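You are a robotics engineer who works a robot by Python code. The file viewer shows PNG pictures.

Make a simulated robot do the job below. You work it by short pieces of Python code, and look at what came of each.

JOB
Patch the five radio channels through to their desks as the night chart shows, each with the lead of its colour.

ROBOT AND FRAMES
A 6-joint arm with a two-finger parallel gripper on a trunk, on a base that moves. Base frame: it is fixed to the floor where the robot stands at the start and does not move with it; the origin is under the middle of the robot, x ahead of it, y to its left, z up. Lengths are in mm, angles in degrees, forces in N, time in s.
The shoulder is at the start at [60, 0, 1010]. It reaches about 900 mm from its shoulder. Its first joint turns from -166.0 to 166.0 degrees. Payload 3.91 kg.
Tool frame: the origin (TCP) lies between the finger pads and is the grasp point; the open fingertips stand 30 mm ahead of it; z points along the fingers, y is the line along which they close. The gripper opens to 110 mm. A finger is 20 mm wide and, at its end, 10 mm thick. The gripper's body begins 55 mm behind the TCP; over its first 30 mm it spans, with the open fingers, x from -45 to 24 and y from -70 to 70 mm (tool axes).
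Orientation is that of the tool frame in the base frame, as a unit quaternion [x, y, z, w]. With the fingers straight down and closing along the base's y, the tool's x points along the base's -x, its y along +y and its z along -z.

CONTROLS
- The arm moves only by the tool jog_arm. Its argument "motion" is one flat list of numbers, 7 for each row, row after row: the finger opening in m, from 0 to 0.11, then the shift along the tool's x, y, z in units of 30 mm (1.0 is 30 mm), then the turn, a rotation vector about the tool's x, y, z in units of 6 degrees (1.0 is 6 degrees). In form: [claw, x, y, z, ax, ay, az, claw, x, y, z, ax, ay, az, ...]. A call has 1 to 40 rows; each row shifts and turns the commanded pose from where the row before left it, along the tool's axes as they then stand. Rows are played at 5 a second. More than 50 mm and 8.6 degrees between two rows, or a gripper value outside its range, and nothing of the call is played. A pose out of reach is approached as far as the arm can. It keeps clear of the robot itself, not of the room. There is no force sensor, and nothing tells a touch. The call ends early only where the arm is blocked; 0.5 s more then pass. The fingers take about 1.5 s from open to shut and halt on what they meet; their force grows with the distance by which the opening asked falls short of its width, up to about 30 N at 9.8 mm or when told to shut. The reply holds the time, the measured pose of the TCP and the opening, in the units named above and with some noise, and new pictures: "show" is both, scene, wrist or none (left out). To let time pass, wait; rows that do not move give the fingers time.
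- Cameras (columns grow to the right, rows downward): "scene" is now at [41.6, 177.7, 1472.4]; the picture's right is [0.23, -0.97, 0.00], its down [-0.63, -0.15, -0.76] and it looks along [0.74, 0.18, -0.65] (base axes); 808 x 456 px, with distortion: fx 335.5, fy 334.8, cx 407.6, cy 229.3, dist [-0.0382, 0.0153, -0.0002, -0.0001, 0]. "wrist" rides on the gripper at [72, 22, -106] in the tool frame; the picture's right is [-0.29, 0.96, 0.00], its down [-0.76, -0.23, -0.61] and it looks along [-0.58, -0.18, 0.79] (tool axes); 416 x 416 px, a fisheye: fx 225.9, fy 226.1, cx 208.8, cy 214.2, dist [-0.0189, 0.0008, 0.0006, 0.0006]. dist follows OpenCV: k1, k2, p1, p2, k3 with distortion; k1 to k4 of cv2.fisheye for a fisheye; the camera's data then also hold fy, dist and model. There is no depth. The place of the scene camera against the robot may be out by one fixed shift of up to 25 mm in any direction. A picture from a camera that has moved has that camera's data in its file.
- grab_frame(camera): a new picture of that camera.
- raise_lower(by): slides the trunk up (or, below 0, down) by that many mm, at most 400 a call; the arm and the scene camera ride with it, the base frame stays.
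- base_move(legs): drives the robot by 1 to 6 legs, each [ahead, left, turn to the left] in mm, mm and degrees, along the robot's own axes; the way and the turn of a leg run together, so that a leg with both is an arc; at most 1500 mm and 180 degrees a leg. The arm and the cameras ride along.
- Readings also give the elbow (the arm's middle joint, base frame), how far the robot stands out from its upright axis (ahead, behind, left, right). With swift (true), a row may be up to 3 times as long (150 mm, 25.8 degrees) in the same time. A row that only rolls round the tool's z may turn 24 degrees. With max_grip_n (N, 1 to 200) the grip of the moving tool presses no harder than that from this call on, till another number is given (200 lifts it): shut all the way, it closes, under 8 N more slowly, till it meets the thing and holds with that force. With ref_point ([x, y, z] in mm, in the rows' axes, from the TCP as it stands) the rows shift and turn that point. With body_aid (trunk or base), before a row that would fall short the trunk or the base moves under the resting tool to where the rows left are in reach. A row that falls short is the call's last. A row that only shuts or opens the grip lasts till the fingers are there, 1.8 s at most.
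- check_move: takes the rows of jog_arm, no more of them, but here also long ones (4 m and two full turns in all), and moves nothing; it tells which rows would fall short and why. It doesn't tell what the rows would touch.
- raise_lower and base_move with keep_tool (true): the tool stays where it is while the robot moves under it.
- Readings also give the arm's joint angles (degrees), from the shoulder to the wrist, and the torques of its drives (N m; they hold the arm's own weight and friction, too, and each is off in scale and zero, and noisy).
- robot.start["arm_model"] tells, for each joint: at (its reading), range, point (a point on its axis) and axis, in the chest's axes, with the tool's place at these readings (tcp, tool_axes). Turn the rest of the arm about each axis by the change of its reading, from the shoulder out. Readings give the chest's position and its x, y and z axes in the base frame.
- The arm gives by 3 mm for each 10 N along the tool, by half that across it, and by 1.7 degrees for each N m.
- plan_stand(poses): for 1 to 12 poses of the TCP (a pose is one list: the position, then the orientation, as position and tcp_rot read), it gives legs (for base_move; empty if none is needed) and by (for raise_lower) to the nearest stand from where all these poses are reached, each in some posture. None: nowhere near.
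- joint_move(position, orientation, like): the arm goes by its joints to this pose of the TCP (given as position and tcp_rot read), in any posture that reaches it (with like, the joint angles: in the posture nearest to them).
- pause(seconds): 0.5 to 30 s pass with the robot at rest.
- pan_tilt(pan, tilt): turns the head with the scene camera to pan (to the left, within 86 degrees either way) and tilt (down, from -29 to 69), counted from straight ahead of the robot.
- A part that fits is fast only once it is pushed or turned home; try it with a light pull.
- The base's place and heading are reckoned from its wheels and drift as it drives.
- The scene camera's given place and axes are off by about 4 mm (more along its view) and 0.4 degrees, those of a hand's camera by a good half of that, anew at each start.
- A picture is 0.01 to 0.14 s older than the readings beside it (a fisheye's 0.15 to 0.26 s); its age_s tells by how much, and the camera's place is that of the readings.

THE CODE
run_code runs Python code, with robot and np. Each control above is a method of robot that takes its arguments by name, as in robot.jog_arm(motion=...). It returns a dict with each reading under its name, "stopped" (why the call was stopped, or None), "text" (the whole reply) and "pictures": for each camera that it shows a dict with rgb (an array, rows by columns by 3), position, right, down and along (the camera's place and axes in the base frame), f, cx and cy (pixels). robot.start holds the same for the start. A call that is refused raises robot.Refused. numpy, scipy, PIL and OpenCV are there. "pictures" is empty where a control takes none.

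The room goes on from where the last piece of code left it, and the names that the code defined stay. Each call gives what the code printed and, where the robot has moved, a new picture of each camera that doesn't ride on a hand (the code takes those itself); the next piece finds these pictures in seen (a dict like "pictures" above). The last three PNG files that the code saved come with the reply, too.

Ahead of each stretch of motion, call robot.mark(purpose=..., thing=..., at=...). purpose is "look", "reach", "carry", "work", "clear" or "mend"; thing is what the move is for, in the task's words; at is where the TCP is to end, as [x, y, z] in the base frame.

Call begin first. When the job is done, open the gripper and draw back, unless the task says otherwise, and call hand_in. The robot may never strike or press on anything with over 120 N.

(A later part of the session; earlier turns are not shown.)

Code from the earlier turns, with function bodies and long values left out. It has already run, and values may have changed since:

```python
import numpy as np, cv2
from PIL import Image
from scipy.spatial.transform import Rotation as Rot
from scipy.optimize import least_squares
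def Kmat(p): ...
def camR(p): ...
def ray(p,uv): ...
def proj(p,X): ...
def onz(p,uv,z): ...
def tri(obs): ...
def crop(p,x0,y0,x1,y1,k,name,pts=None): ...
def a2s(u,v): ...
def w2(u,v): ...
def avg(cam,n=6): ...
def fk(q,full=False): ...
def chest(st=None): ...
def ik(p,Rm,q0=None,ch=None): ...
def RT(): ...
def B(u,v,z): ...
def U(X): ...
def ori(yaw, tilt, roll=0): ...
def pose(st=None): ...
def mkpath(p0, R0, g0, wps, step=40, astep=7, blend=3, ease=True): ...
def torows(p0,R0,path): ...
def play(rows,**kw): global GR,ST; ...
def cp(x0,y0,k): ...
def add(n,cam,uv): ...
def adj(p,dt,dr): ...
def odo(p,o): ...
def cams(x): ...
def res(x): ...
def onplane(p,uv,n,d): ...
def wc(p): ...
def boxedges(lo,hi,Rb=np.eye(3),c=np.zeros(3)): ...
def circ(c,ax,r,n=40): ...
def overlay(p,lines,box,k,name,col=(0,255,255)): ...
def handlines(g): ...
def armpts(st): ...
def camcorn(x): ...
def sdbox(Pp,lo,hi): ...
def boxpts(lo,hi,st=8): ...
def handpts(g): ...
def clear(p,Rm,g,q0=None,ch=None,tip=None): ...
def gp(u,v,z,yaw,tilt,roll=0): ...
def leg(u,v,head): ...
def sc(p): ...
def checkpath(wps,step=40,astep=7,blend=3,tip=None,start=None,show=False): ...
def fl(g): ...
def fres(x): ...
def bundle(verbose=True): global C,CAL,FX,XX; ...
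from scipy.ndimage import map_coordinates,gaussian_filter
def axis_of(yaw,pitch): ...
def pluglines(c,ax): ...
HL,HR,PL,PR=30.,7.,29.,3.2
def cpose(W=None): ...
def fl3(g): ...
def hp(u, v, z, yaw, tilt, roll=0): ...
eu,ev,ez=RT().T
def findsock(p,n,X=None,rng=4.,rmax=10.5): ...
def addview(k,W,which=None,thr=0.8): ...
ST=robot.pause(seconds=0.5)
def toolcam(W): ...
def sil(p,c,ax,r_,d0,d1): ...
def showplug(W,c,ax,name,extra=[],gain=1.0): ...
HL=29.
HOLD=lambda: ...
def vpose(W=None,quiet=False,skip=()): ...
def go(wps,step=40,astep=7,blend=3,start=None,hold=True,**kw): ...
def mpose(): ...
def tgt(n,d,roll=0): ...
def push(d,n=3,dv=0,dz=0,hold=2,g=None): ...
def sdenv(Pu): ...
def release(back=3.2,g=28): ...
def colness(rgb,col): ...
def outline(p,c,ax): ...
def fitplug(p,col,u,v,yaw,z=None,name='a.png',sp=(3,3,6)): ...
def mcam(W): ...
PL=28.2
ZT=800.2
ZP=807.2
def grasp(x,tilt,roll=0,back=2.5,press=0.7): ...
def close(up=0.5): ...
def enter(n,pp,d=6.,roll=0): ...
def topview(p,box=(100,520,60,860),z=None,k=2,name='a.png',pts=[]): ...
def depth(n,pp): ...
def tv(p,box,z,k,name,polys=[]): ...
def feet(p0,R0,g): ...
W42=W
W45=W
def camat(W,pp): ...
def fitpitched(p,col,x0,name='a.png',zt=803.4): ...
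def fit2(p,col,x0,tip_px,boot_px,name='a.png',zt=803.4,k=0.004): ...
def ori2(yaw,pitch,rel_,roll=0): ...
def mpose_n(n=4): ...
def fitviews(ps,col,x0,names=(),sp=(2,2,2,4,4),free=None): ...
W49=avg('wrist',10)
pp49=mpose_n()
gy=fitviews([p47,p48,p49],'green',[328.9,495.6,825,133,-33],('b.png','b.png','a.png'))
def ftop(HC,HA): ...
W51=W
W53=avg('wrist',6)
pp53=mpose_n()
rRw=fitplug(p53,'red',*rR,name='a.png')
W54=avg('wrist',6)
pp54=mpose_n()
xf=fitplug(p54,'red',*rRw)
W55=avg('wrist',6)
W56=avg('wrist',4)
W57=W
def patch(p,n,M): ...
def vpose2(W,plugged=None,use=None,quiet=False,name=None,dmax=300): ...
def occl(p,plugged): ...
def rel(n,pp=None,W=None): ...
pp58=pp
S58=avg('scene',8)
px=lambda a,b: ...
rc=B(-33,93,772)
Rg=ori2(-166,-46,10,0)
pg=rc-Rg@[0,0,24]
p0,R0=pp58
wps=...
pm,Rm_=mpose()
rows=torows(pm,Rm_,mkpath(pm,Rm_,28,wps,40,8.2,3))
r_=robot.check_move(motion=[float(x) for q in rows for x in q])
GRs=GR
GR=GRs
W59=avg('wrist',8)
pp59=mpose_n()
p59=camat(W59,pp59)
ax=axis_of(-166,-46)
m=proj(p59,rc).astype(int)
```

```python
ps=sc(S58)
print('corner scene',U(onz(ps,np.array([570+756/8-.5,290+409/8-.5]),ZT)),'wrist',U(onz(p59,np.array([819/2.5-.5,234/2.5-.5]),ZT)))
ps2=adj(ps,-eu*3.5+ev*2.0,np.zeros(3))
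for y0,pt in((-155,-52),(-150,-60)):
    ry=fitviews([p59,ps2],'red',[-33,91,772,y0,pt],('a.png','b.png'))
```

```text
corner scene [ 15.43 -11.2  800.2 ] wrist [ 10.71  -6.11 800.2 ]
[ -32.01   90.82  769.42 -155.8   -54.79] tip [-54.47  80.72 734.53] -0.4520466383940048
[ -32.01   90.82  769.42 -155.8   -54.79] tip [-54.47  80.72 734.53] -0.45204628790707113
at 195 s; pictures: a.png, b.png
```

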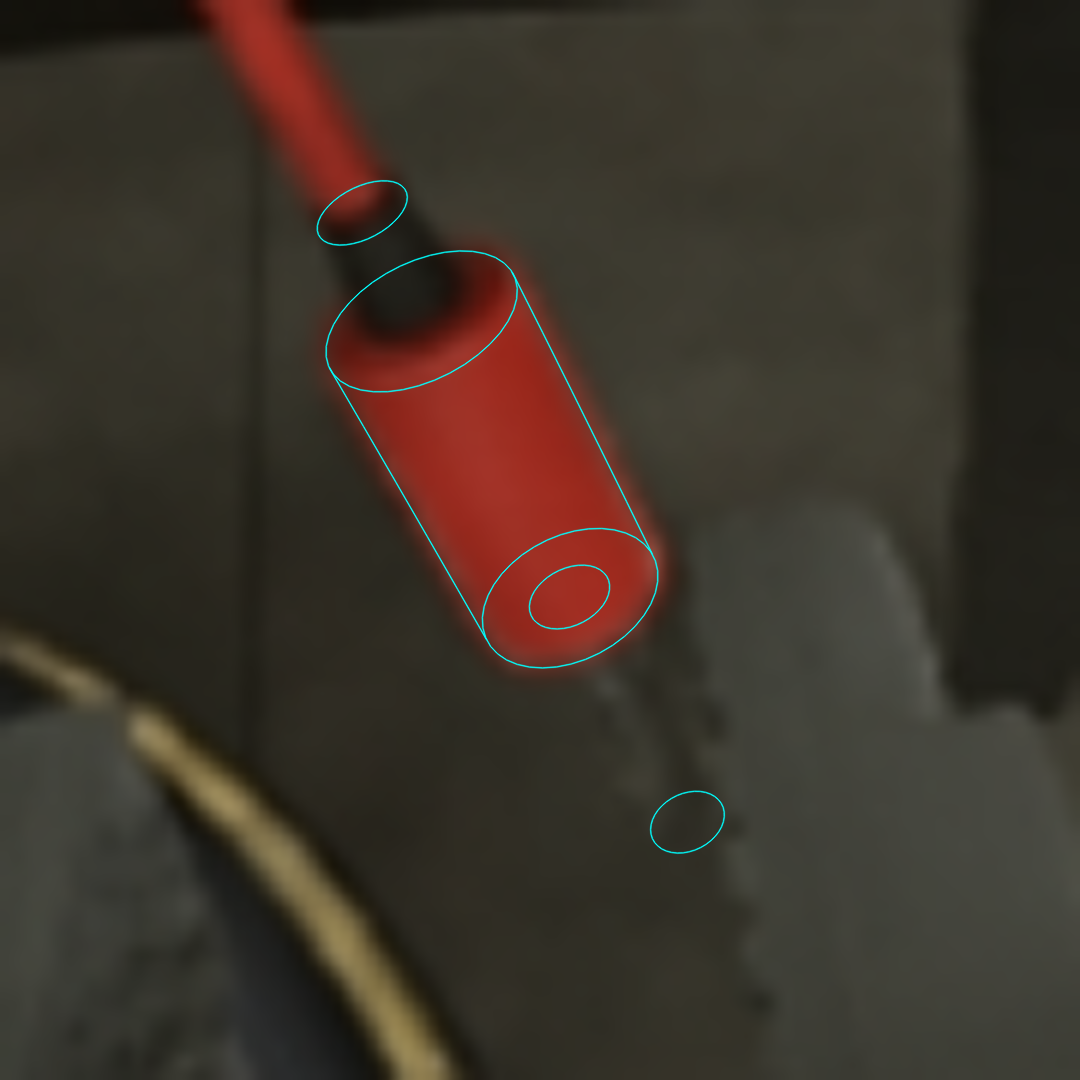

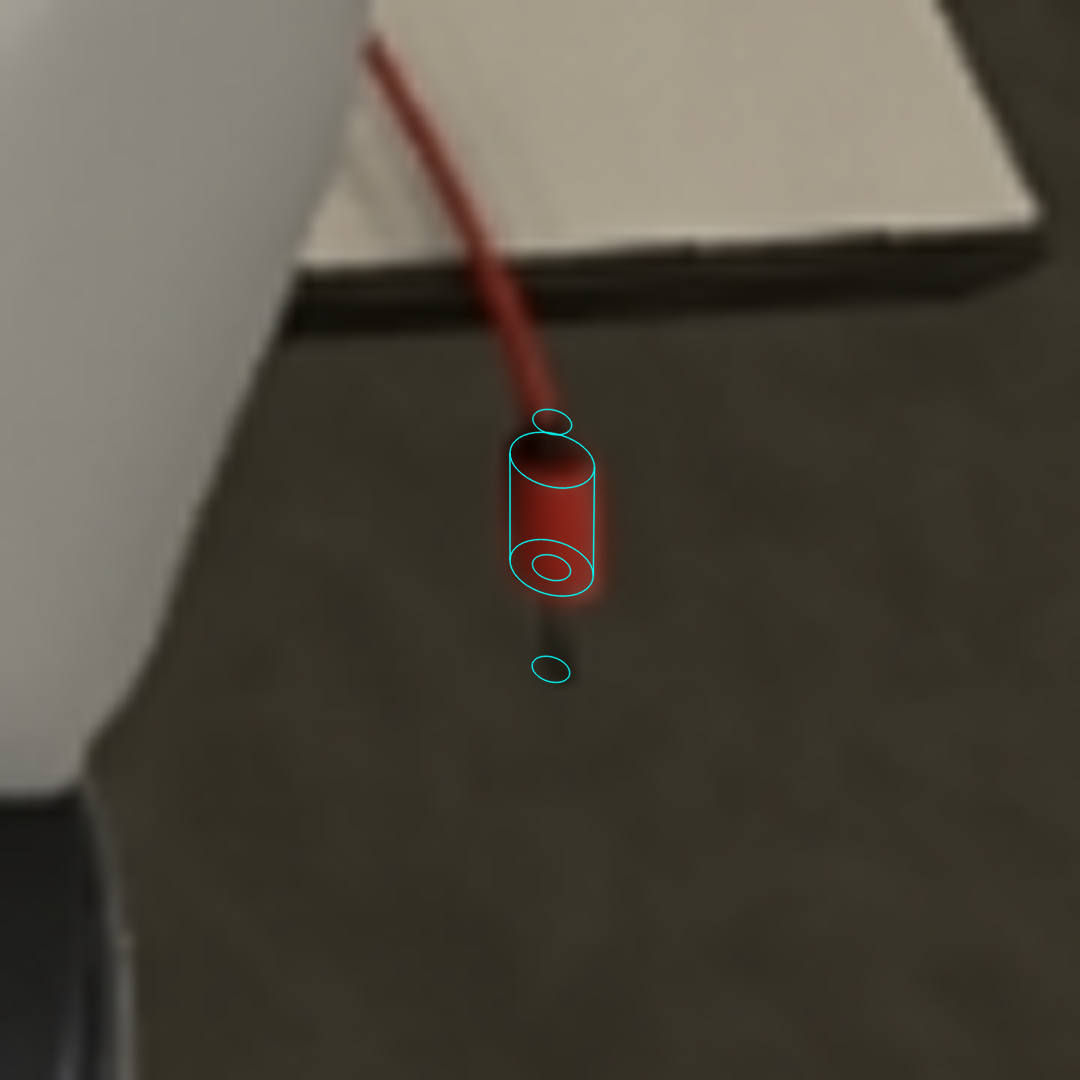

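```python
ps2=adj(ps,-eu*4.2+ev*3.5,np.zeros(3))
ry=fitviews([p59,ps2],'red',ry)
rc=B(*ry[:3]);Rg=ori2(-157,-52,12,0);ax=axis_of(-157,-52);pg=rc-ax*1.0-Rg@[0,0,22]
print(U(pg),clear(pg,Rg,28,ST['joint angles'])[0].round(0),[U(f).round(0) for f in feet(pg,Rg,30)][0])
go([(pg-Rg[:,2]*16,Rg,31,14),(pg,Rg,30,6)],blend=2,start=pp59)
W60=avg('wrist',10);pp60=mpose_n();p60=camat(W60,pp60)
ry2=fitviews([p59,ps2,p60],'red',ry,('b.png','b.png','a.png'))
print('in tool',pp60[1].T@(B(*ry2[:3])-pp60[0]),pp60[1].T@axis_of(*ry2[3:]))
Image.fromarray(np.clip(255*(W60['rgb'][140:250,170:260]/255.)**0.6,0,255).astype(np.uint8)).resize((1080,1320),Image.BICUBIC).save('c.png')
```

```text
[ -31.93   91.03  767.65 -156.19  -54.61] tip [-54.55  81.05 732.84] -0.44917847103837116
[-44.38  85.75 785.29] [93. 76.  0. 84. 48. 51. 23.] [[-28.  76. 756.]
 [-14.  82. 769.]
 [-10.  73. 769.]
 [-24.  67. 756.]]
t 197.0 U [-44.08  85.88 785.48] err [0.3  0.13 0.19] rot err [0.15 0.17 0.1 ] gap 30.4 
 q [92.8, 76.0, 0.0, 83.6, 47.6, 51.9, 23.7] tau [-0.03, -19.66, -0.25, -1.49, 0.34, 0.63, -0.05] chest z 1149.8
[ -31.61   91.27  768.32 -156.83  -54.26] tip [-54.54  81.45 733.66] -0.6628894252557727
in tool [-0.69 -0.03 21.87] [-0.97  0.    0.24]
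at 197 s; pictures: scene, b.png, a.png, c.png
```

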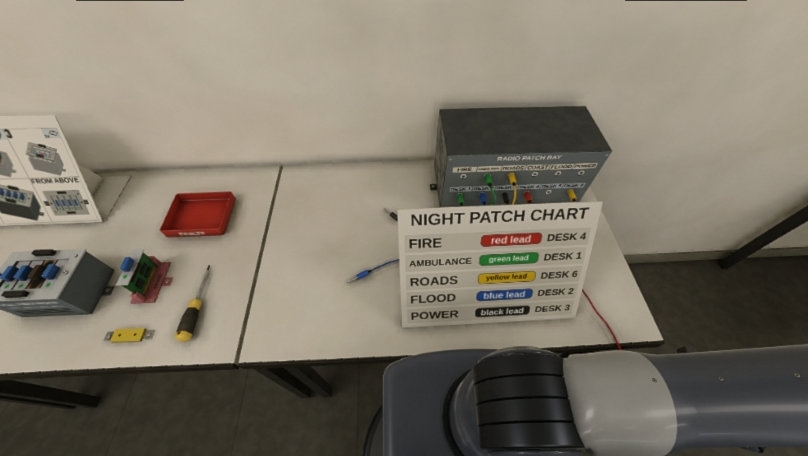

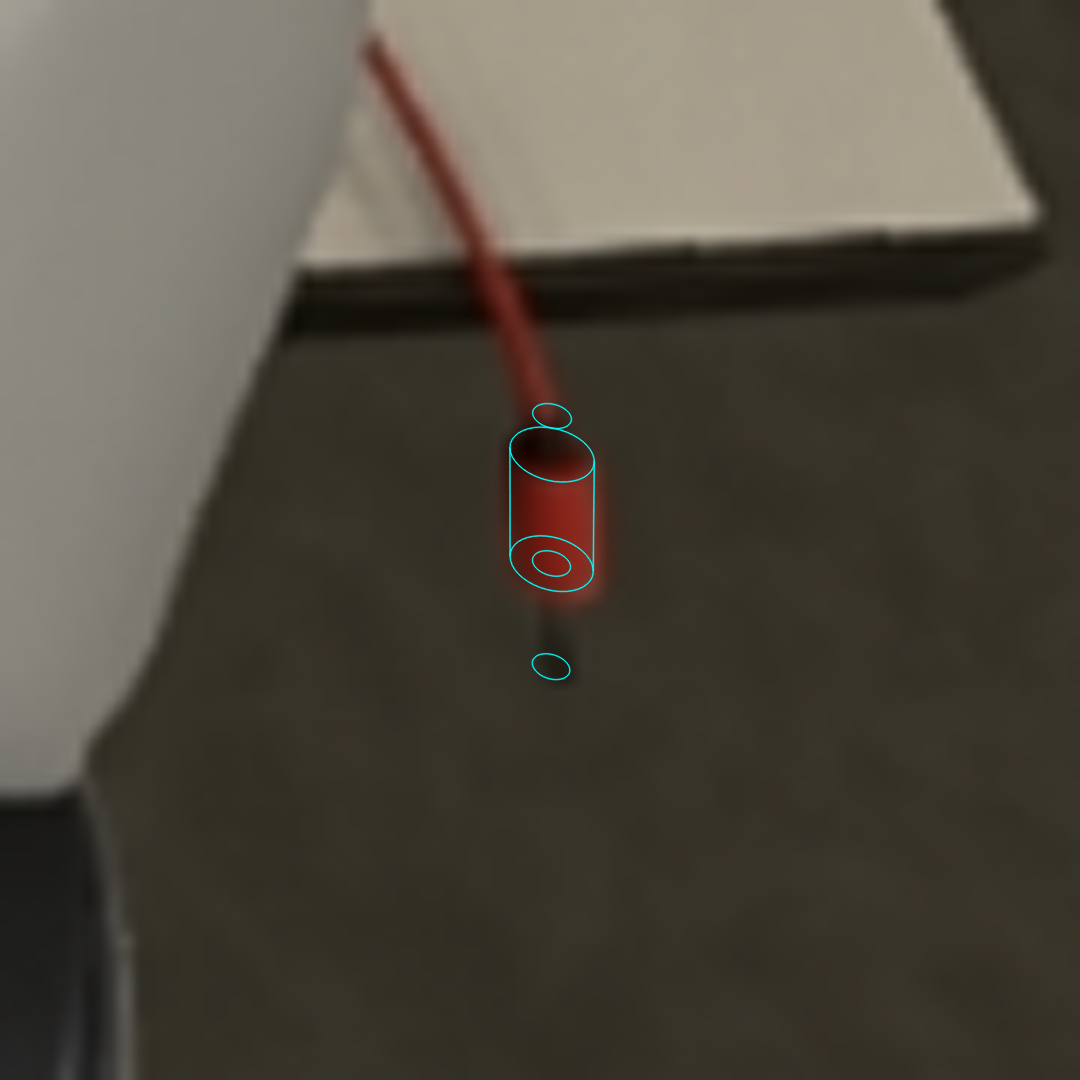

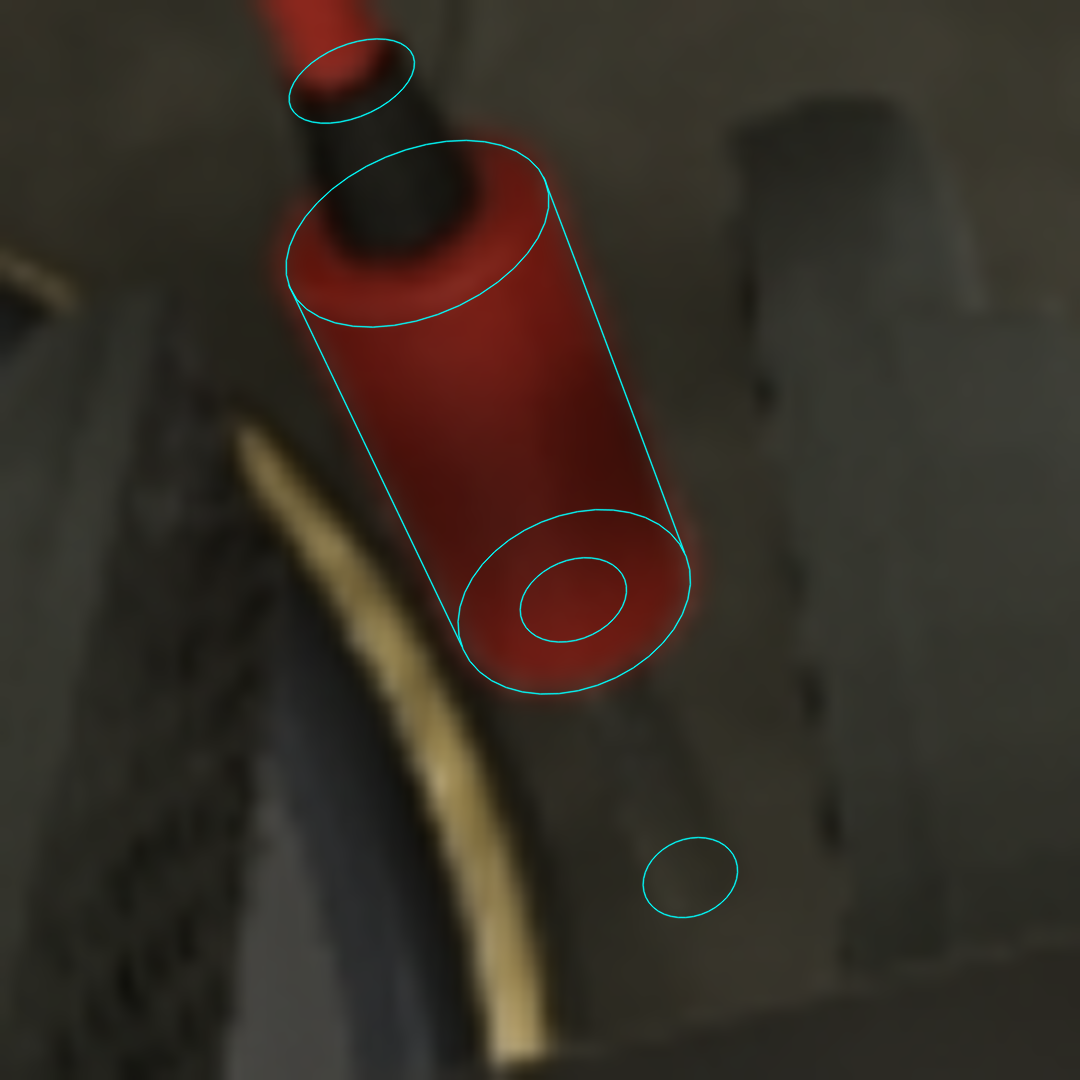

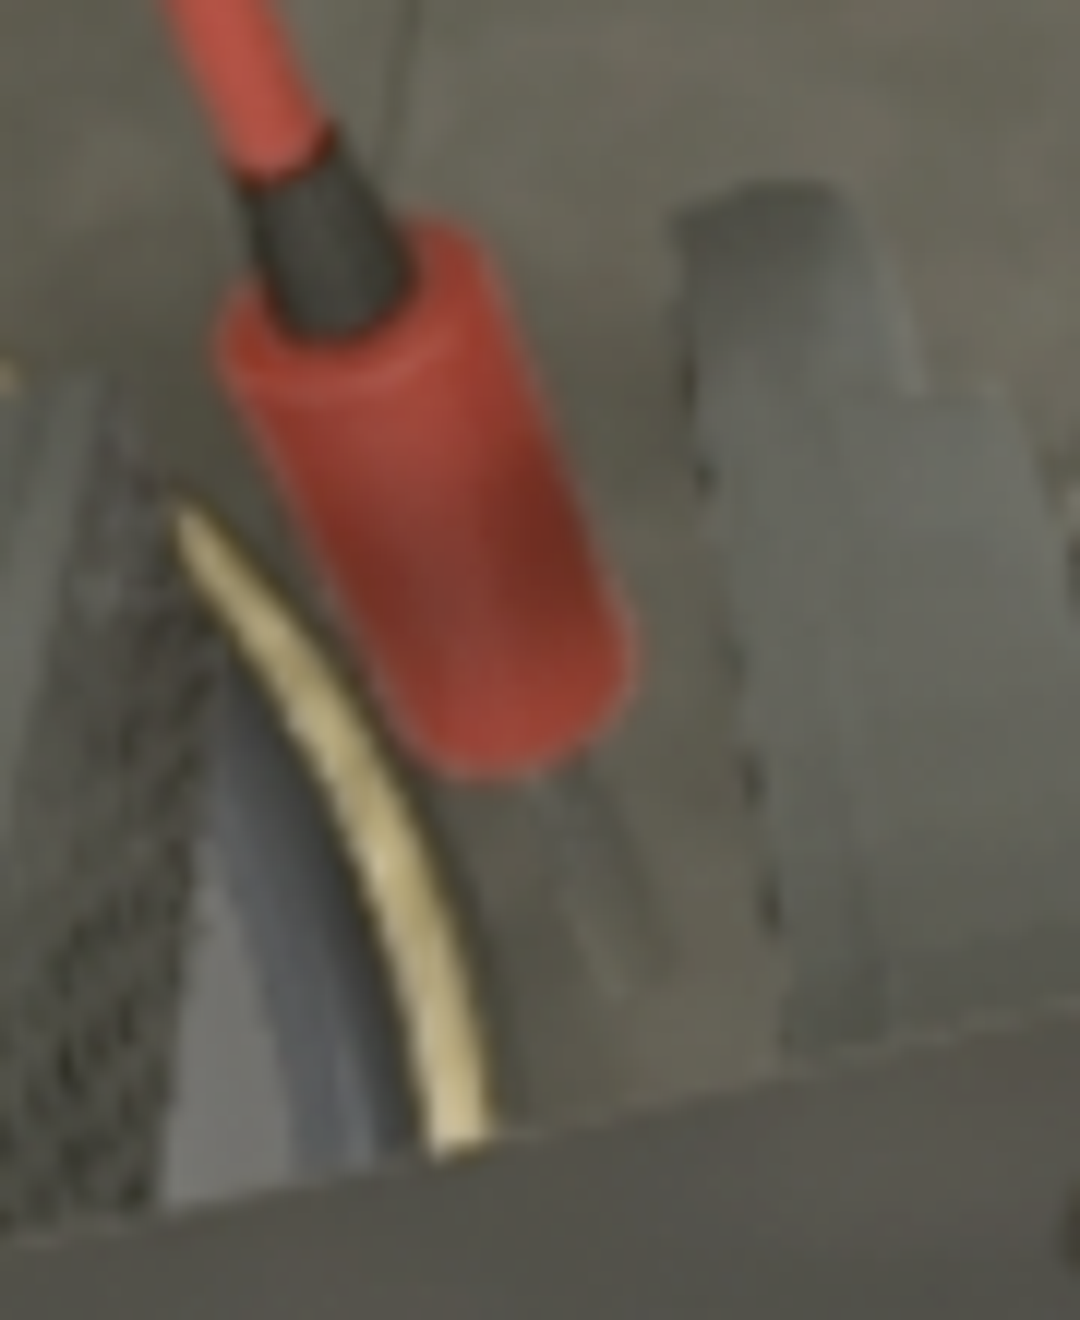

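```python
play([[0.018,0,0,0,0,0,0],[0,0,0,0,0,0,0],[0,0,0,0,0,0,0]])
W61=avg('wrist',12);pp61=mpose_n();print('gap',ST['finger_gap'],U(pp61[0]),ST['joint torques'])
tl=np.radians(12);HA=np.array([-np.cos(tl),0,np.sin(tl)]);HC=np.array([-0.6,-0.2,21.5]);TIP=HC+HA*(HL/2+PL)
showplug(W61,HC,HA,'a.png',gain=1.3)
tl=np.radians(18);showplug(W56,np.array([-3.2,-0.2,27.0]),np.array([-np.cos(tl),0,np.sin(tl)]),'b.png',gain=1.3)
```

```text
gap 13.6 [-44.41  86.11 786.02] [0.31, -19.72, -0.1, -1.32, 0.29, 0.7, 0.01]
at 198 s; pictures: scene, a.png, b.png
```

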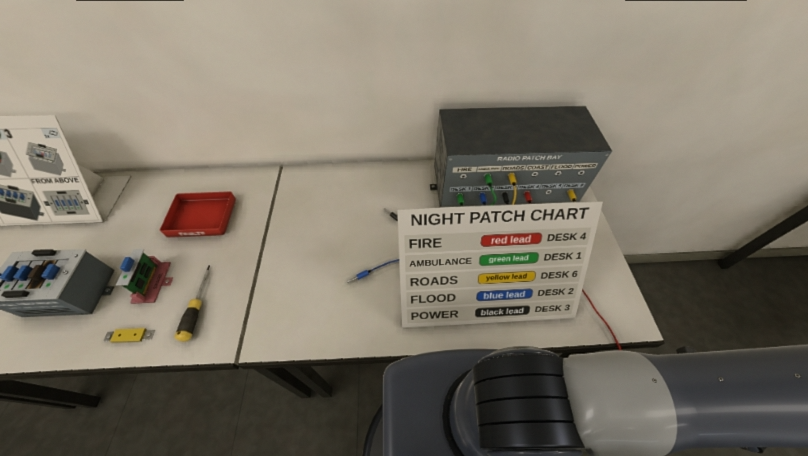

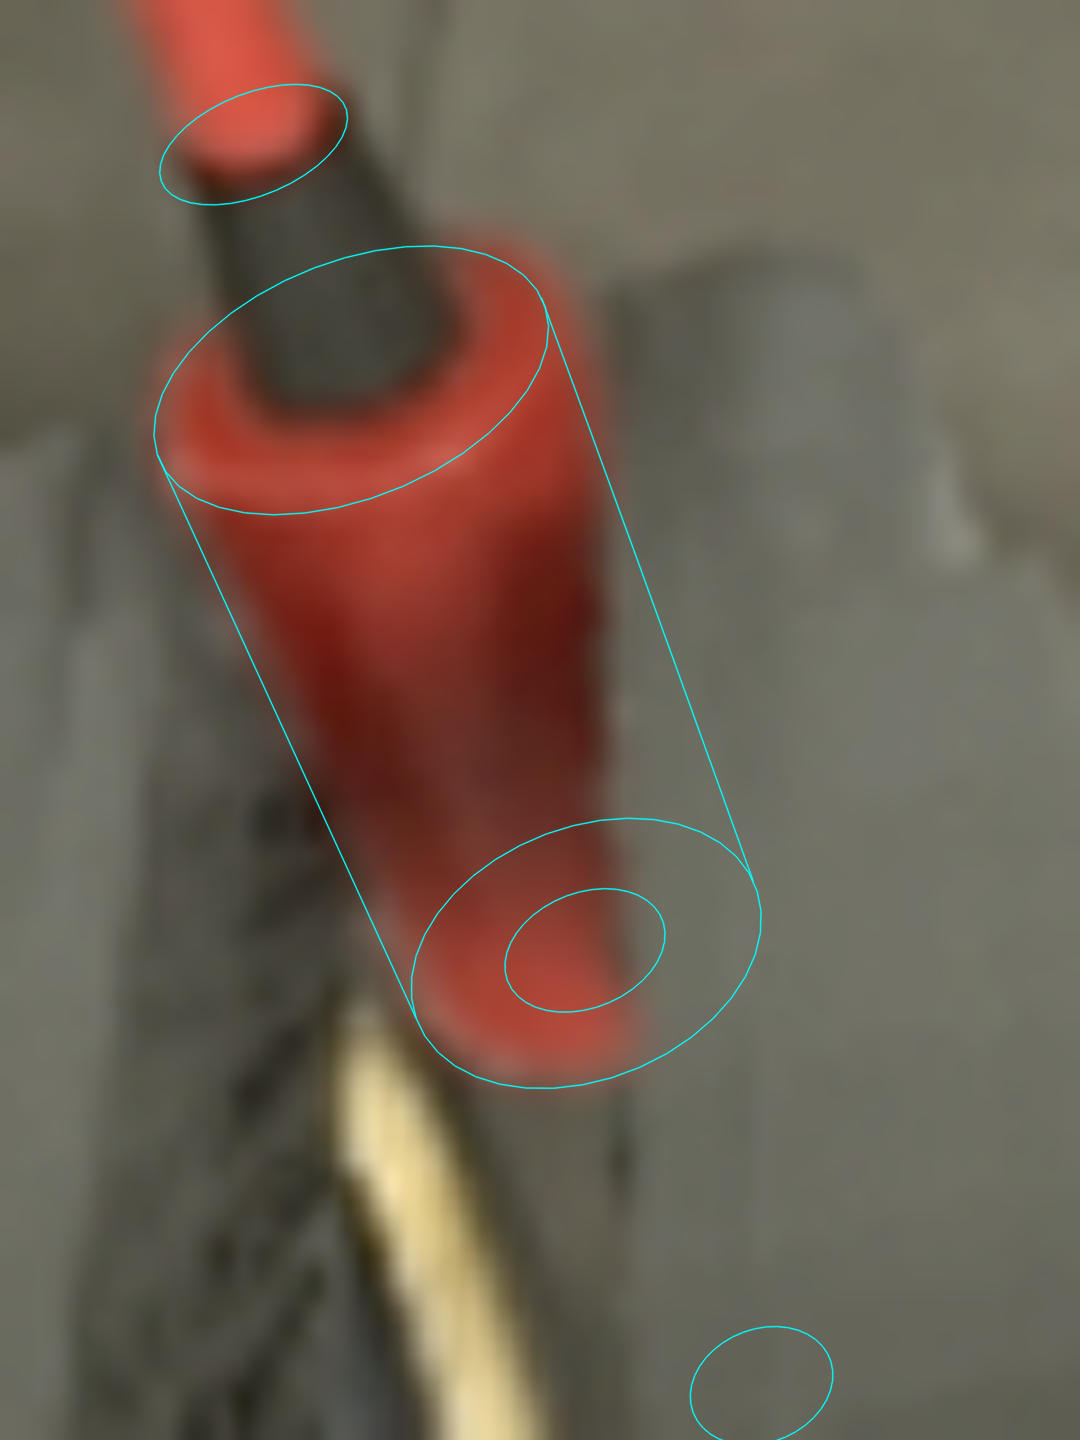

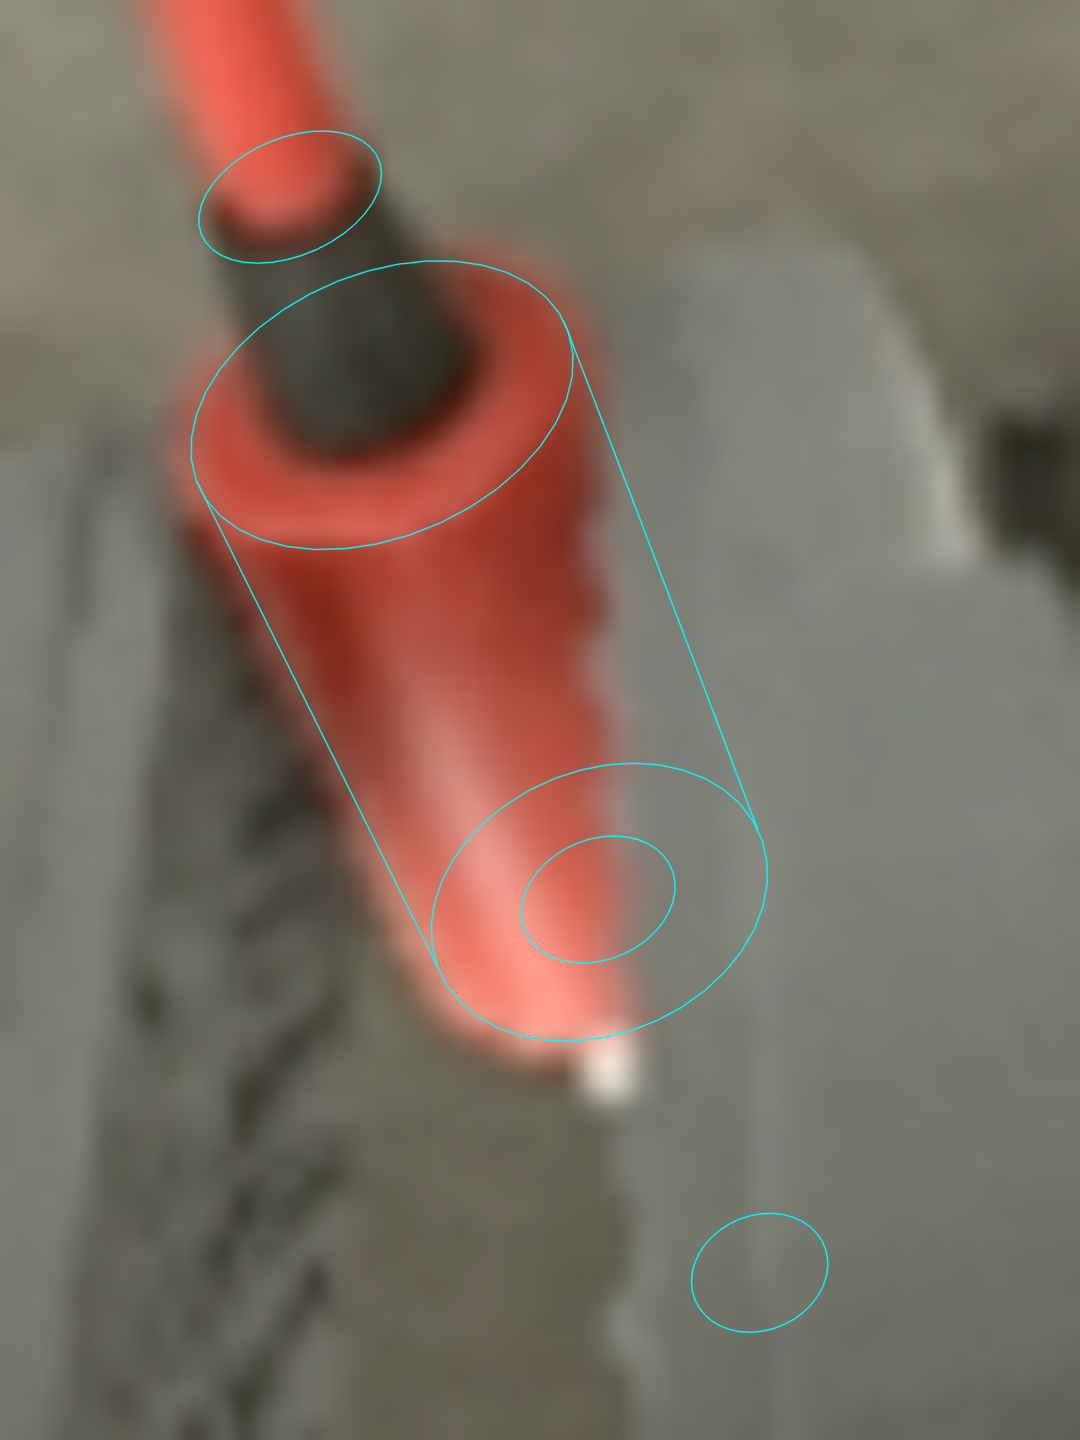

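```python
def feats(x,y=-0.2):
    # edge points (3D, tool frame) with a 3D step that points from the coloured side to the other side
    th=np.radians(x[2]);ha=np.array([-np.cos(th),0,np.sin(th)]);up=np.array([-np.sin(th),0,-np.cos(th)]);ey=np.array([0,1.,0]);c=np.array([x[0],y,x[1]])
    rad=lambda a:np.cos(np.radians(a))[:,None]*up+np.sin(np.radians(a))[:,None]*ey
    F={}
    def arc(k,c0,r,a,sgn): F[k]=(c0+r*rad(a),c0+r*rad(a+1),c0,sgn)
    arc('base',c-ha*HL/2,4.3,np.linspace(-75,85,13),-1)
    arc('end',c-ha*(HL/2+10),2.3,np.linspace(-45,55,7),1)
    arc('rimL',c-ha*HL/2,7,np.linspace(-120,-85,5),1)
    arc('rimR',c-ha*HL/2,7,np.linspace(105,130,5),1)
    arc('front',c+ha*HL/2,7,np.linspace(-65,-12,8),1)
    return F
def edges(W,col,x,mode):
    tc=toolcam(W);f=W['rgb'].astype(float)
    if mode==0: I=colness(W['rgb'],col)
    else: I=colness(W['rgb'],col)*(f.sum(2)+12)
    out={};s=np.arange(-3,3.01,0.1)
    for k,(P1,P2,c0,sg) in feats(x).items():
        a=proj(tc,P1);t=proj(tc,P2)-a;n=np.c_[t[:,1],-t[:,0]];n/=np.linalg.norm(n,axis=1)[:,None];n*=np.sign(((a-proj(tc,c0))*n).sum(1))[:,None]*sg
        off=[]
        for p_,n_ in zip(a,n):
            o=0
            for it in range(3):
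                q=p_+(s+o)[:,None]*n_;pr=map_coordinates(I,q.T[::-1],order=3);hi=pr[10:14].mean();lo=pr[-14:-10].mean();mid=(hi+lo)/2
                seg=pr[12:-12];j=np.argmax(seg<mid);j=max(j,1);o+=s[12+j-1]+0.1*(seg[j-1]-mid)/(seg[j-1]-seg[j]+1e-9)
            off.append(o)
        out[k]=(a+np.array(off)[:,None]*n,n,np.array(off))
    return out
def inhand(W,col,x0,ref,mode):
    Wr,cr,xr=ref;bias={k:v_[2] for k,v_ in edges(Wr,cr,xr,mode).items()};tc=toolcam(W);x=np.array(x0,float)
    for it in range(3):
        E=edges(W,col,x,mode)
        def f(x): 
            F=feats(x);return np.concatenate([((E[k][0]-proj(tc,F[k][0]))*E[k][1]).sum(1)-bias[k] for k in F])
        s_=least_squares(f,x,loss='soft_l1',f_scale=0.2);x=s_.x
    return x,np.sqrt(np.mean(s_.fun**2))
def tipof(x): th=np.radians(x[2]);return np.array([x[0],x[1]])+np.array([-np.cos(th),np.sin(th)])*(HL/2+PL)
KN={'r55':(W55,'red',(-3.2,27.0,18)),'r56':(W56,'red',(-3.2,27.0,18)),'r57':(W57,'red',(-3.2,27.0,18)),'b45':(W45,'blue',(-4.9,27.4,18)),'y42':(W42,'yellow',(-0.4,24.6,9)),'g51':(W51,'green',(-0.2,20.7,11))}
for mode in(0,1):
    for rk in('r56','r57'):
        print('mode',mode,'ref',rk)
        for k,(Wk,ck,xk) in list(KN.items())+[('NEW',(W61,'red',(-0.6,21.5,12)))]:
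            if k==rk: continue
            x,rm=inhand(Wk,ck,xk,KN[rk],mode);dt=tipof(x)-tipof(xk);th=np.radians(xk[2])
            print('  ',k,x,'rms %.2f'%rm,'tip perp %.2f axial %.2f'%(dt@[np.sin(th),np.cos(th)],dt@[-np.cos(th),np.sin(th)]))
```

```text
mode 0 ref r56
   r55 [-1.67 26.58 21.78] rms 1.96 tip perp 2.89 axial -1.67
   r57 [-2.63 27.71 20.73] rms 2.02 tip perp 2.89 axial -0.38
   b45 [-3.37 26.94 20.83] rms 1.78 tip perp 2.15 axial -1.65
   y42 [-0.72 26.5  10.99] rms 6.62 tip perp 3.31 axial 0.59
   g51 [ 1.09 20.63 17.31] rms 2.08 tip perp 4.87 axial -1.54
   NEW [-0.49 24.3  16.21] rms 1.94 tip perp 5.90 axial 0.36
mode 0 ref r57
   r55 [-2.74 26.32 18.23] rms 0.59 tip perp -0.33 axial -0.65
   r56 [-3.93 25.87 14.14] rms 2.87 tip perp -4.17 axial 0.25
   b45 [-4.23 26.14 18.63] rms 0.44 tip perp -0.52 axial -1.03
   y42 [ 0.03 23.15 13.94] rms 3.50 tip perp 2.31 axial -0.81
   g51 [ 0.39 19.83 13.81] rms 0.28 tip perp 1.35 axial -0.79
   NEW [-1.41 23.73 12.16] rms 0.46 tip perp 2.13 axial 1.25
mode 1 ref r56
   r55 [-2.9  26.84 19.15] rms 0.23 tip perp 0.79 axial -0.35
   r57 [-3.33 27.46 18.54] rms 0.14 tip perp 0.80 axial 0.26
   b45 [-4.41 27.23 18.98] rms 0.25 tip perp 0.72 axial -0.52
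   y42 [-0.45 25.15  9.8 ] rms 0.36 tip perp 1.14 axial 0.13
   g51 [ 0.17 20.43 14.52] rms 0.29 tip perp 2.43 axial -0.50
   NEW [-1.51 24.35 13.06] rms 0.14 tip perp 3.38 axial 1.48
mode 1 ref r57
   r55 [-2.73 26.37 18.54] rms 0.17 tip perp -0.06 axial -0.64
   r56 [-3.07 26.55 17.45] rms 0.14 tip perp -0.80 axial -0.26
   b45 [-4.27 26.73 18.32] rms 0.18 tip perp -0.20 axial -0.81
   y42 [-0.35 24.76  8.8 ] rms 0.30 tip perp 0.02 axial -0.02
   g51 [ 0.27 19.99 13.99] rms 0.22 tip perp 1.62 axial -0.66
   NEW [-1.36 23.89 12.56] rms 0.11 tip perp 2.60 axial 1.23
at 198 s; pictures: none, as the robot has not moved
```

```python
def feats5(x):
    th=np.radians(x[2]);ya=np.radians(x[4]);Rz=Rot.from_euler('z',ya).as_matrix()
    ha=Rz@[-np.cos(th),0,np.sin(th)];up=Rz@[-np.sin(th),0,-np.cos(th)];ey=Rz@[0,1.,0];c=np.array([x[0],x[3],x[1]])
    rad=lambda a:np.cos(np.radians(a))[:,None]*up+np.sin(np.radians(a))[:,None]*ey
    F={}
    def arc(k,c0,r,a,sgn): F[k]=(c0+r*rad(a),c0+r*rad(a+1),c0,sgn)
    arc('base',c-ha*HL/2,4.3,np.linspace(-75,85,13),-1)
    arc('end',c-ha*(HL/2+10),2.3,np.linspace(-45,55,7),1)
    arc('rimL',c-ha*HL/2,7,np.linspace(-120,-85,5),1)
    arc('rimR',c-ha*HL/2,7,np.linspace(105,130,5),1)
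    arc('front',c+ha*HL/2,7,np.r_[np.linspace(-65,-12,8),np.linspace(60,90,4)],1)
    s=np.linspace(-11,11,12)[:,None]
    for k,a in(('L',-78.),('R',102.)):
        P=c+s*ha+7*rad(np.array([a]));F[k]=(P,P+ha*0.2,c+s*ha,1)
    return F
f3=feats;feats=feats5
def intool(pp,c,ax):
    ct=pp[1].T@(c-pp[0]);at=pp[1].T@ax
    return np.array([ct[0],ct[2],np.degrees(np.arcsin(at[2])),ct[1],np.degrees(np.arctan2(-at[1],-at[0]))])
x54=intool(pp54,B(xf[0],xf[1],ZP),axis_of(xf[2],0));x53=intool(pp53,B(rRw[0],rRw[1],ZP),axis_of(rRw[2],0));print(x54,x53)
x60=intool(pp60,B(*ry2[:3]),axis_of(*ry2[3:]));x59=intool(pp59,B(*ry2[:3]),axis_of(*ry2[3:]));print(x60,x59)
print('53|54',inhand(W53,'red',x53,(W54,'red',x54),1))
print('60|54',inhand(W60,'red',x60,(W54,'red',x54),1))
print('60|53',inhand(W60,'red',x60,(W53,'red',x53),1))
print('59|53',inhand(W59,'red',x59,(W53,'red',x53),1))
print('59|54',inhand(W59,'red',x59,(W54,'red',x54),1))
x49=intool(pp49,B(*gy[:3]),axis_of(*gy[3:]));print(x49,'49|54',inhand(W49,'green',x49,(W54,'red',x54),1))
feats=f3
```

```text
[-2.28 26.42 18.42  1.16 -0.63] [ 8.8  65.36 17.69 -2.84  3.08]
[-0.69 21.87 14.09 -0.03 -0.24] [-1.08 76.14 18.66  2.57 -5.55]
53|54 (array([ 7.68, 68.47, 16.36, -3.38,  3.04]), np.float64(0.12274632457709674))
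60|54 (array([-0.92, 23.3 , 11.77, -0.26, -1.18]), np.float64(0.19115592976329066))
60|53 (array([ 0.17, 21.31, 12.75,  0.17, -1.17]), np.float64(0.21399820001742872))
59|53 (array([ 0.82, 72.32, 19.38,  3.36, -6.07]), np.float64(0.13467182784684703))
59|54 (array([-0.62, 75.98, 17.96,  2.88, -6.14]), np.float64(0.13066116050562748))
[-2.65 25.18 13.84 -1.23  0.96] 49|54 (array([-1.85, 23.89, 11.13, -0.97,  0.54]), np.float64(0.19783504094044443))
at 198 s; pictures: none, as the robot has not moved
```

```python
tl=np.radians(12);HA=np.array([-np.cos(tl),0,np.sin(tl)]);HC=np.array([-1.0,-0.2,23.2]);TIP=HC+HA*(HL/2+PL);GZ=23
wps=[(*gp(-18,93,805,-154,-36),0,12),(*gp(35,88,870,-135,-22),0,26),(*gp(170,65,935,-85,-4),0,40),(*gp(305,70,975,-36,6),0,42),(*gp(366,170,985,-4,8),0,42),(*gp(368,340,980,0.5,9),0,42),(*gp(367,425,955,0.5,11),0,24),(*tgt('FIRE',-7),0,8)]
checkpath(wps,astep=8.2,tip=TIP,show=True,start=pp61)
```

```text
0 [-43.61  86.16 788.15] [93. 75.  0. 84. 47. 52. 24.] [(130.6, 'fing/chart'), (171.9, 'fing/gus')]
1 [-41.49  86.31 793.73] [92. 74.  0. 85. 47. 51. 24.] [(127.8, 'fing/chart'), (171.5, 'body/chart')]
2 [-38.05  86.54 802.78] [91. 73.  0. 86. 46. 51. 25.] [(123.8, 'fing/chart'), (170.4, 'pin/chart')]
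3 [-32.71  86.67 814.68] [90. 70.  0. 87. 45. 50. 27.] [(118.9, 'fing/chart'), (164.4, 'pin/chart')]
4 [-23.49  86.27 829.12] [88. 67.  0. 88. 42. 49. 29.] [(113.3, 'fing/chart'), (157.2, 'pin/chart')]
5 [-10.31  85.32 846.14] [84. 64.  0. 89. 39. 49. 32.] [(108.2, 'fing/chart'), (150.1, 'pin/chart')]
6 [  6.33  83.87 865.27] [80. 61.  0. 89. 33. 48. 35.] [(106.0, 'fing/chart'), (145.0, 'pin/chart')]
7 [ 24.53  82.05 882.55] [76. 58.  0. 89. 28. 49. 38.] [(105.1, 'fing/chart'), (143.5, 'pin/chart')]
8 [ 44.21  79.8  896.98] [72. 56.  0. 87. 23. 49. 40.] [(103.6, 'fing/chart'), (129.6, 'cam/chart')]
9 [ 65.39  77.13 908.53] [69. 55.  0. 86. 19. 50. 39.] [(102.3, 'fing/chart'), (114.4, 'cam/chart')]
10 [ 87.22  74.27 918.83] [65. 54.  0. 83. 16. 51. 38.] [(99.5, 'cam/chart'), (102.2, 'fing/chart')]
11 [109.05  71.41 929.13] [62. 54.  0. 81. 12. 53. 37.] [(85.4, 'cam/chart'), (103.9, 'fing/chart')]
12 [130.88  68.55 939.43] [58. 54.  0. 79.  9. 54. 35.] [(72.8, 'cam/chart'), (107.5, 'fing/chart')]
13 [152.71  66.11 949.34] [55. 53.  0. 76.  5. 55. 32.] [(60.8, 'cam/chart'), (109.1, 'body/chart')]
14 [174.52  64.95 958.11] [53. 53.  0. 74.  3. 56. 29.] [(50.3, 'cam/chart'), (102.5, 'body/chart')]
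15 [196.31  65.09 965.71] [50. 54.  0. 72.  2. 56. 24.] [(43.8, 'cam/chart'), (94.1, 'body/chart')]
16 [218.09  66.29 972.35] [48. 54.  0. 70.  1. 57. 18.] [(40.4, 'cam/chart'), (88.2, 'body/chart')]
17 [239.87  67.6  978.89] [46. 54.  0. 67.  1. 57. 12.] [(39.2, 'cam/chart'), (86.1, 'body/chart')]
18 [261.65  68.92 985.44] [45. 55.  0. 65.  1. 57.  6.] [(41.2, 'cam/chart'), (87.8, 'body/chart')]
19 [282.92  72.08 991.67] [43. 55.  0. 63.  1. 57. -0.] [(44.5, 'cam/chart'), (80.6, 'body/bay')]
20 [302.25  82.39 996.7 ] [41. 56.  0. 61.  1. 57. -6.] [(44.8, 'cam/chart'), (70.0, 'body/bay')]
21 [ 319.56  100.07 1000.49] [ 39.  55.   0.  62.   2.  57. -13.] [(42.4, 'cam/chart'), (58.4, 'pin/bay')]
22 [ 335.07  124.35 1003.18] [ 36.  55.   0.  62.   3.  56. -19.] [(39.2, 'cam/chart'), (40.1, 'pin/bay')]
23 [ 348.89  151.19 1005.34] [ 34.  54.   0.  64.   3.  56. -24.] [(24.4, 'pin/bay'), (40.8, 'cam/chart')]
24 [ 358.18  183.09 1006.36] [ 31.  52.   0.  66.   4.  54. -27.] [(14.3, 'pin/bay'), (44.5, 'cam/chart')]
25 [ 362.85  220.2  1006.19] [ 27.  51.   0.  70.   4.  52. -27.] [(9.3, 'pin/bay'), (45.1, 'fing/bay')]
26 [ 363.67  261.62 1005.05] [ 23.  48.   0.  74.   4.  50. -24.] [(8.3, 'pin/bay'), (37.3, 'fing/ROADS')]
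27 [ 363.99  301.93 1003.34] [ 19.  47.   0.  78.   4.  47. -21.] [(7.8, 'pin/bay'), (23.7, 'pin/ROADS')]
28 [364.04 336.52 999.95] [ 15.  46.   0.  80.   3.  45. -18.] [(7.6, 'pin/bay'), (23.1, 'fing/ROADS')]
29 [363.82 365.25 994.84] [ 12.  45.   0.  83.   3.  43. -15.] [(7.6, 'pin/bay'), (15.9, 'pin/AMB')]
30 [363.37 388.89 988.25] [  9.  45.   0.  84.   3.  40. -12.] [(7.9, 'pin/bay'), (9.9, 'fing/AMB')]
31 [363.27 408.9  981.65] [ 7. 46.  0. 85.  2. 38. -9.] [(7.8, 'pin/bay'), (15.3, 'fing/AMB')]
32 [363.88 423.47 975.4 ] [ 5. 46.  0. 86.  2. 37. -7.] [(6.9, 'pin/bay'), (16.6, 'cam/chart')]
33 [364.86 431.48 970.59] [ 4. 47.  0. 86.  2. 35. -6.] [(5.8, 'pin/bay'), (14.4, 'cam/chart')]
34 [365.75 434.24 967.77] [ 4. 47.  0. 86.  1. 35. -6.] [(4.8, 'pin/bay'), (14.2, 'cam/chart')]
35 [366.09 435.25 966.69] [ 4. 47.  0. 87.  1. 35. -5.] [(4.4, 'pin/bay'), (14.3, 'cam/chart')]
rows 36 clear [((4.4, 35), 'pin/bay'), ((9.9, 30), 'fing/AMB'), ((14.2, 34), 'cam/chart'), ((15.4, 30), 'pin/AMB'), ((23.1, 28), 'fing/ROADS')]
qmin [  4.  45.   0.  61.   1.  35. -27.] qmax [93. 76.  0. 89. 48. 57. 40.] dq [4. 3. 0. 4. 5. 3. 6.]
at 198 s; pictures: none, as the robot has not moved
```

```python
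wps=[(*gp(-18,93,805,-154,-36),0,12),(*gp(35,88,870,-135,-22),0,26),(*gp(170,65,935,-85,-4),0,40),(*gp(305,70,975,-36,6),0,42),(*gp(362,170,988,-4,8),0,42),(*gp(364,360,985,0.5,8),0,40),(*gp(366,430,962,0.5,10),0,22),(*tgt('FIRE',-9),0,9)]
checkpath(wps,astep=8.2,tip=TIP,start=pp61)
robot.mark(purpose='carry',thing='red lead plug to FIRE',at=list(wps[-1][0]))
go(wps,astep=8.2,start=pp61)
W=avg('wrist',8);W62=W
pp=rel('FIRE',W=W)
Image.fromarray(W['rgb']).resize((1040,1040),Image.LANCZOS).save('w.png')
showplug(W,HC,HA,'a.png')
print(inhand(W,'red',(-1,23.2,12),KN['r57'],1))
```

```text
rows 37 clear [((6.4, 36), 'pin/bay'), ((12.3, 36), 'cam/chart'), ((18.9, 31), 'fing/AMB'), ((21.1, 30), 'pin/AMB'), ((28.9, 28), 'pin/ROADS')]
qmin [  4.  44.   0.  62.   1.  34. -27.] qmax [93. 76.  0. 89. 48. 57. 40.] dq [4. 3. 0. 4. 5. 2. 6.]
t 206.9 U [363.51 435.18 965.13] err [-0.58 -0.05 -1.56] rot err [ 0.3  -0.08  0.01] gap 13.6 
 q [4.1, 46.9, 0.0, 87.0, 1.2, 34.0, -5.4] tau [-0.18, -18.51, -0.24, -4.65, -0.01, -0.32, 0.05] chest z 1148.9
{'D2': (695, 0.8), 'D3': (593, 0.4), 'COAST': (1789, 0.97)} corr [ 1.52  0.62 -0.68] [ 0.03  0.02 -0.04] sd [0.26 0.4  0.4 ]
tip-FIRE [-7.74  0.86 -2.31] yaw 0.06 pitch 0.03
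(array([-1.79, 24.76, 12.19]), np.float64(0.2711487410094477))
at 207 s; pictures: scene, n.png, w.png, a.png
```

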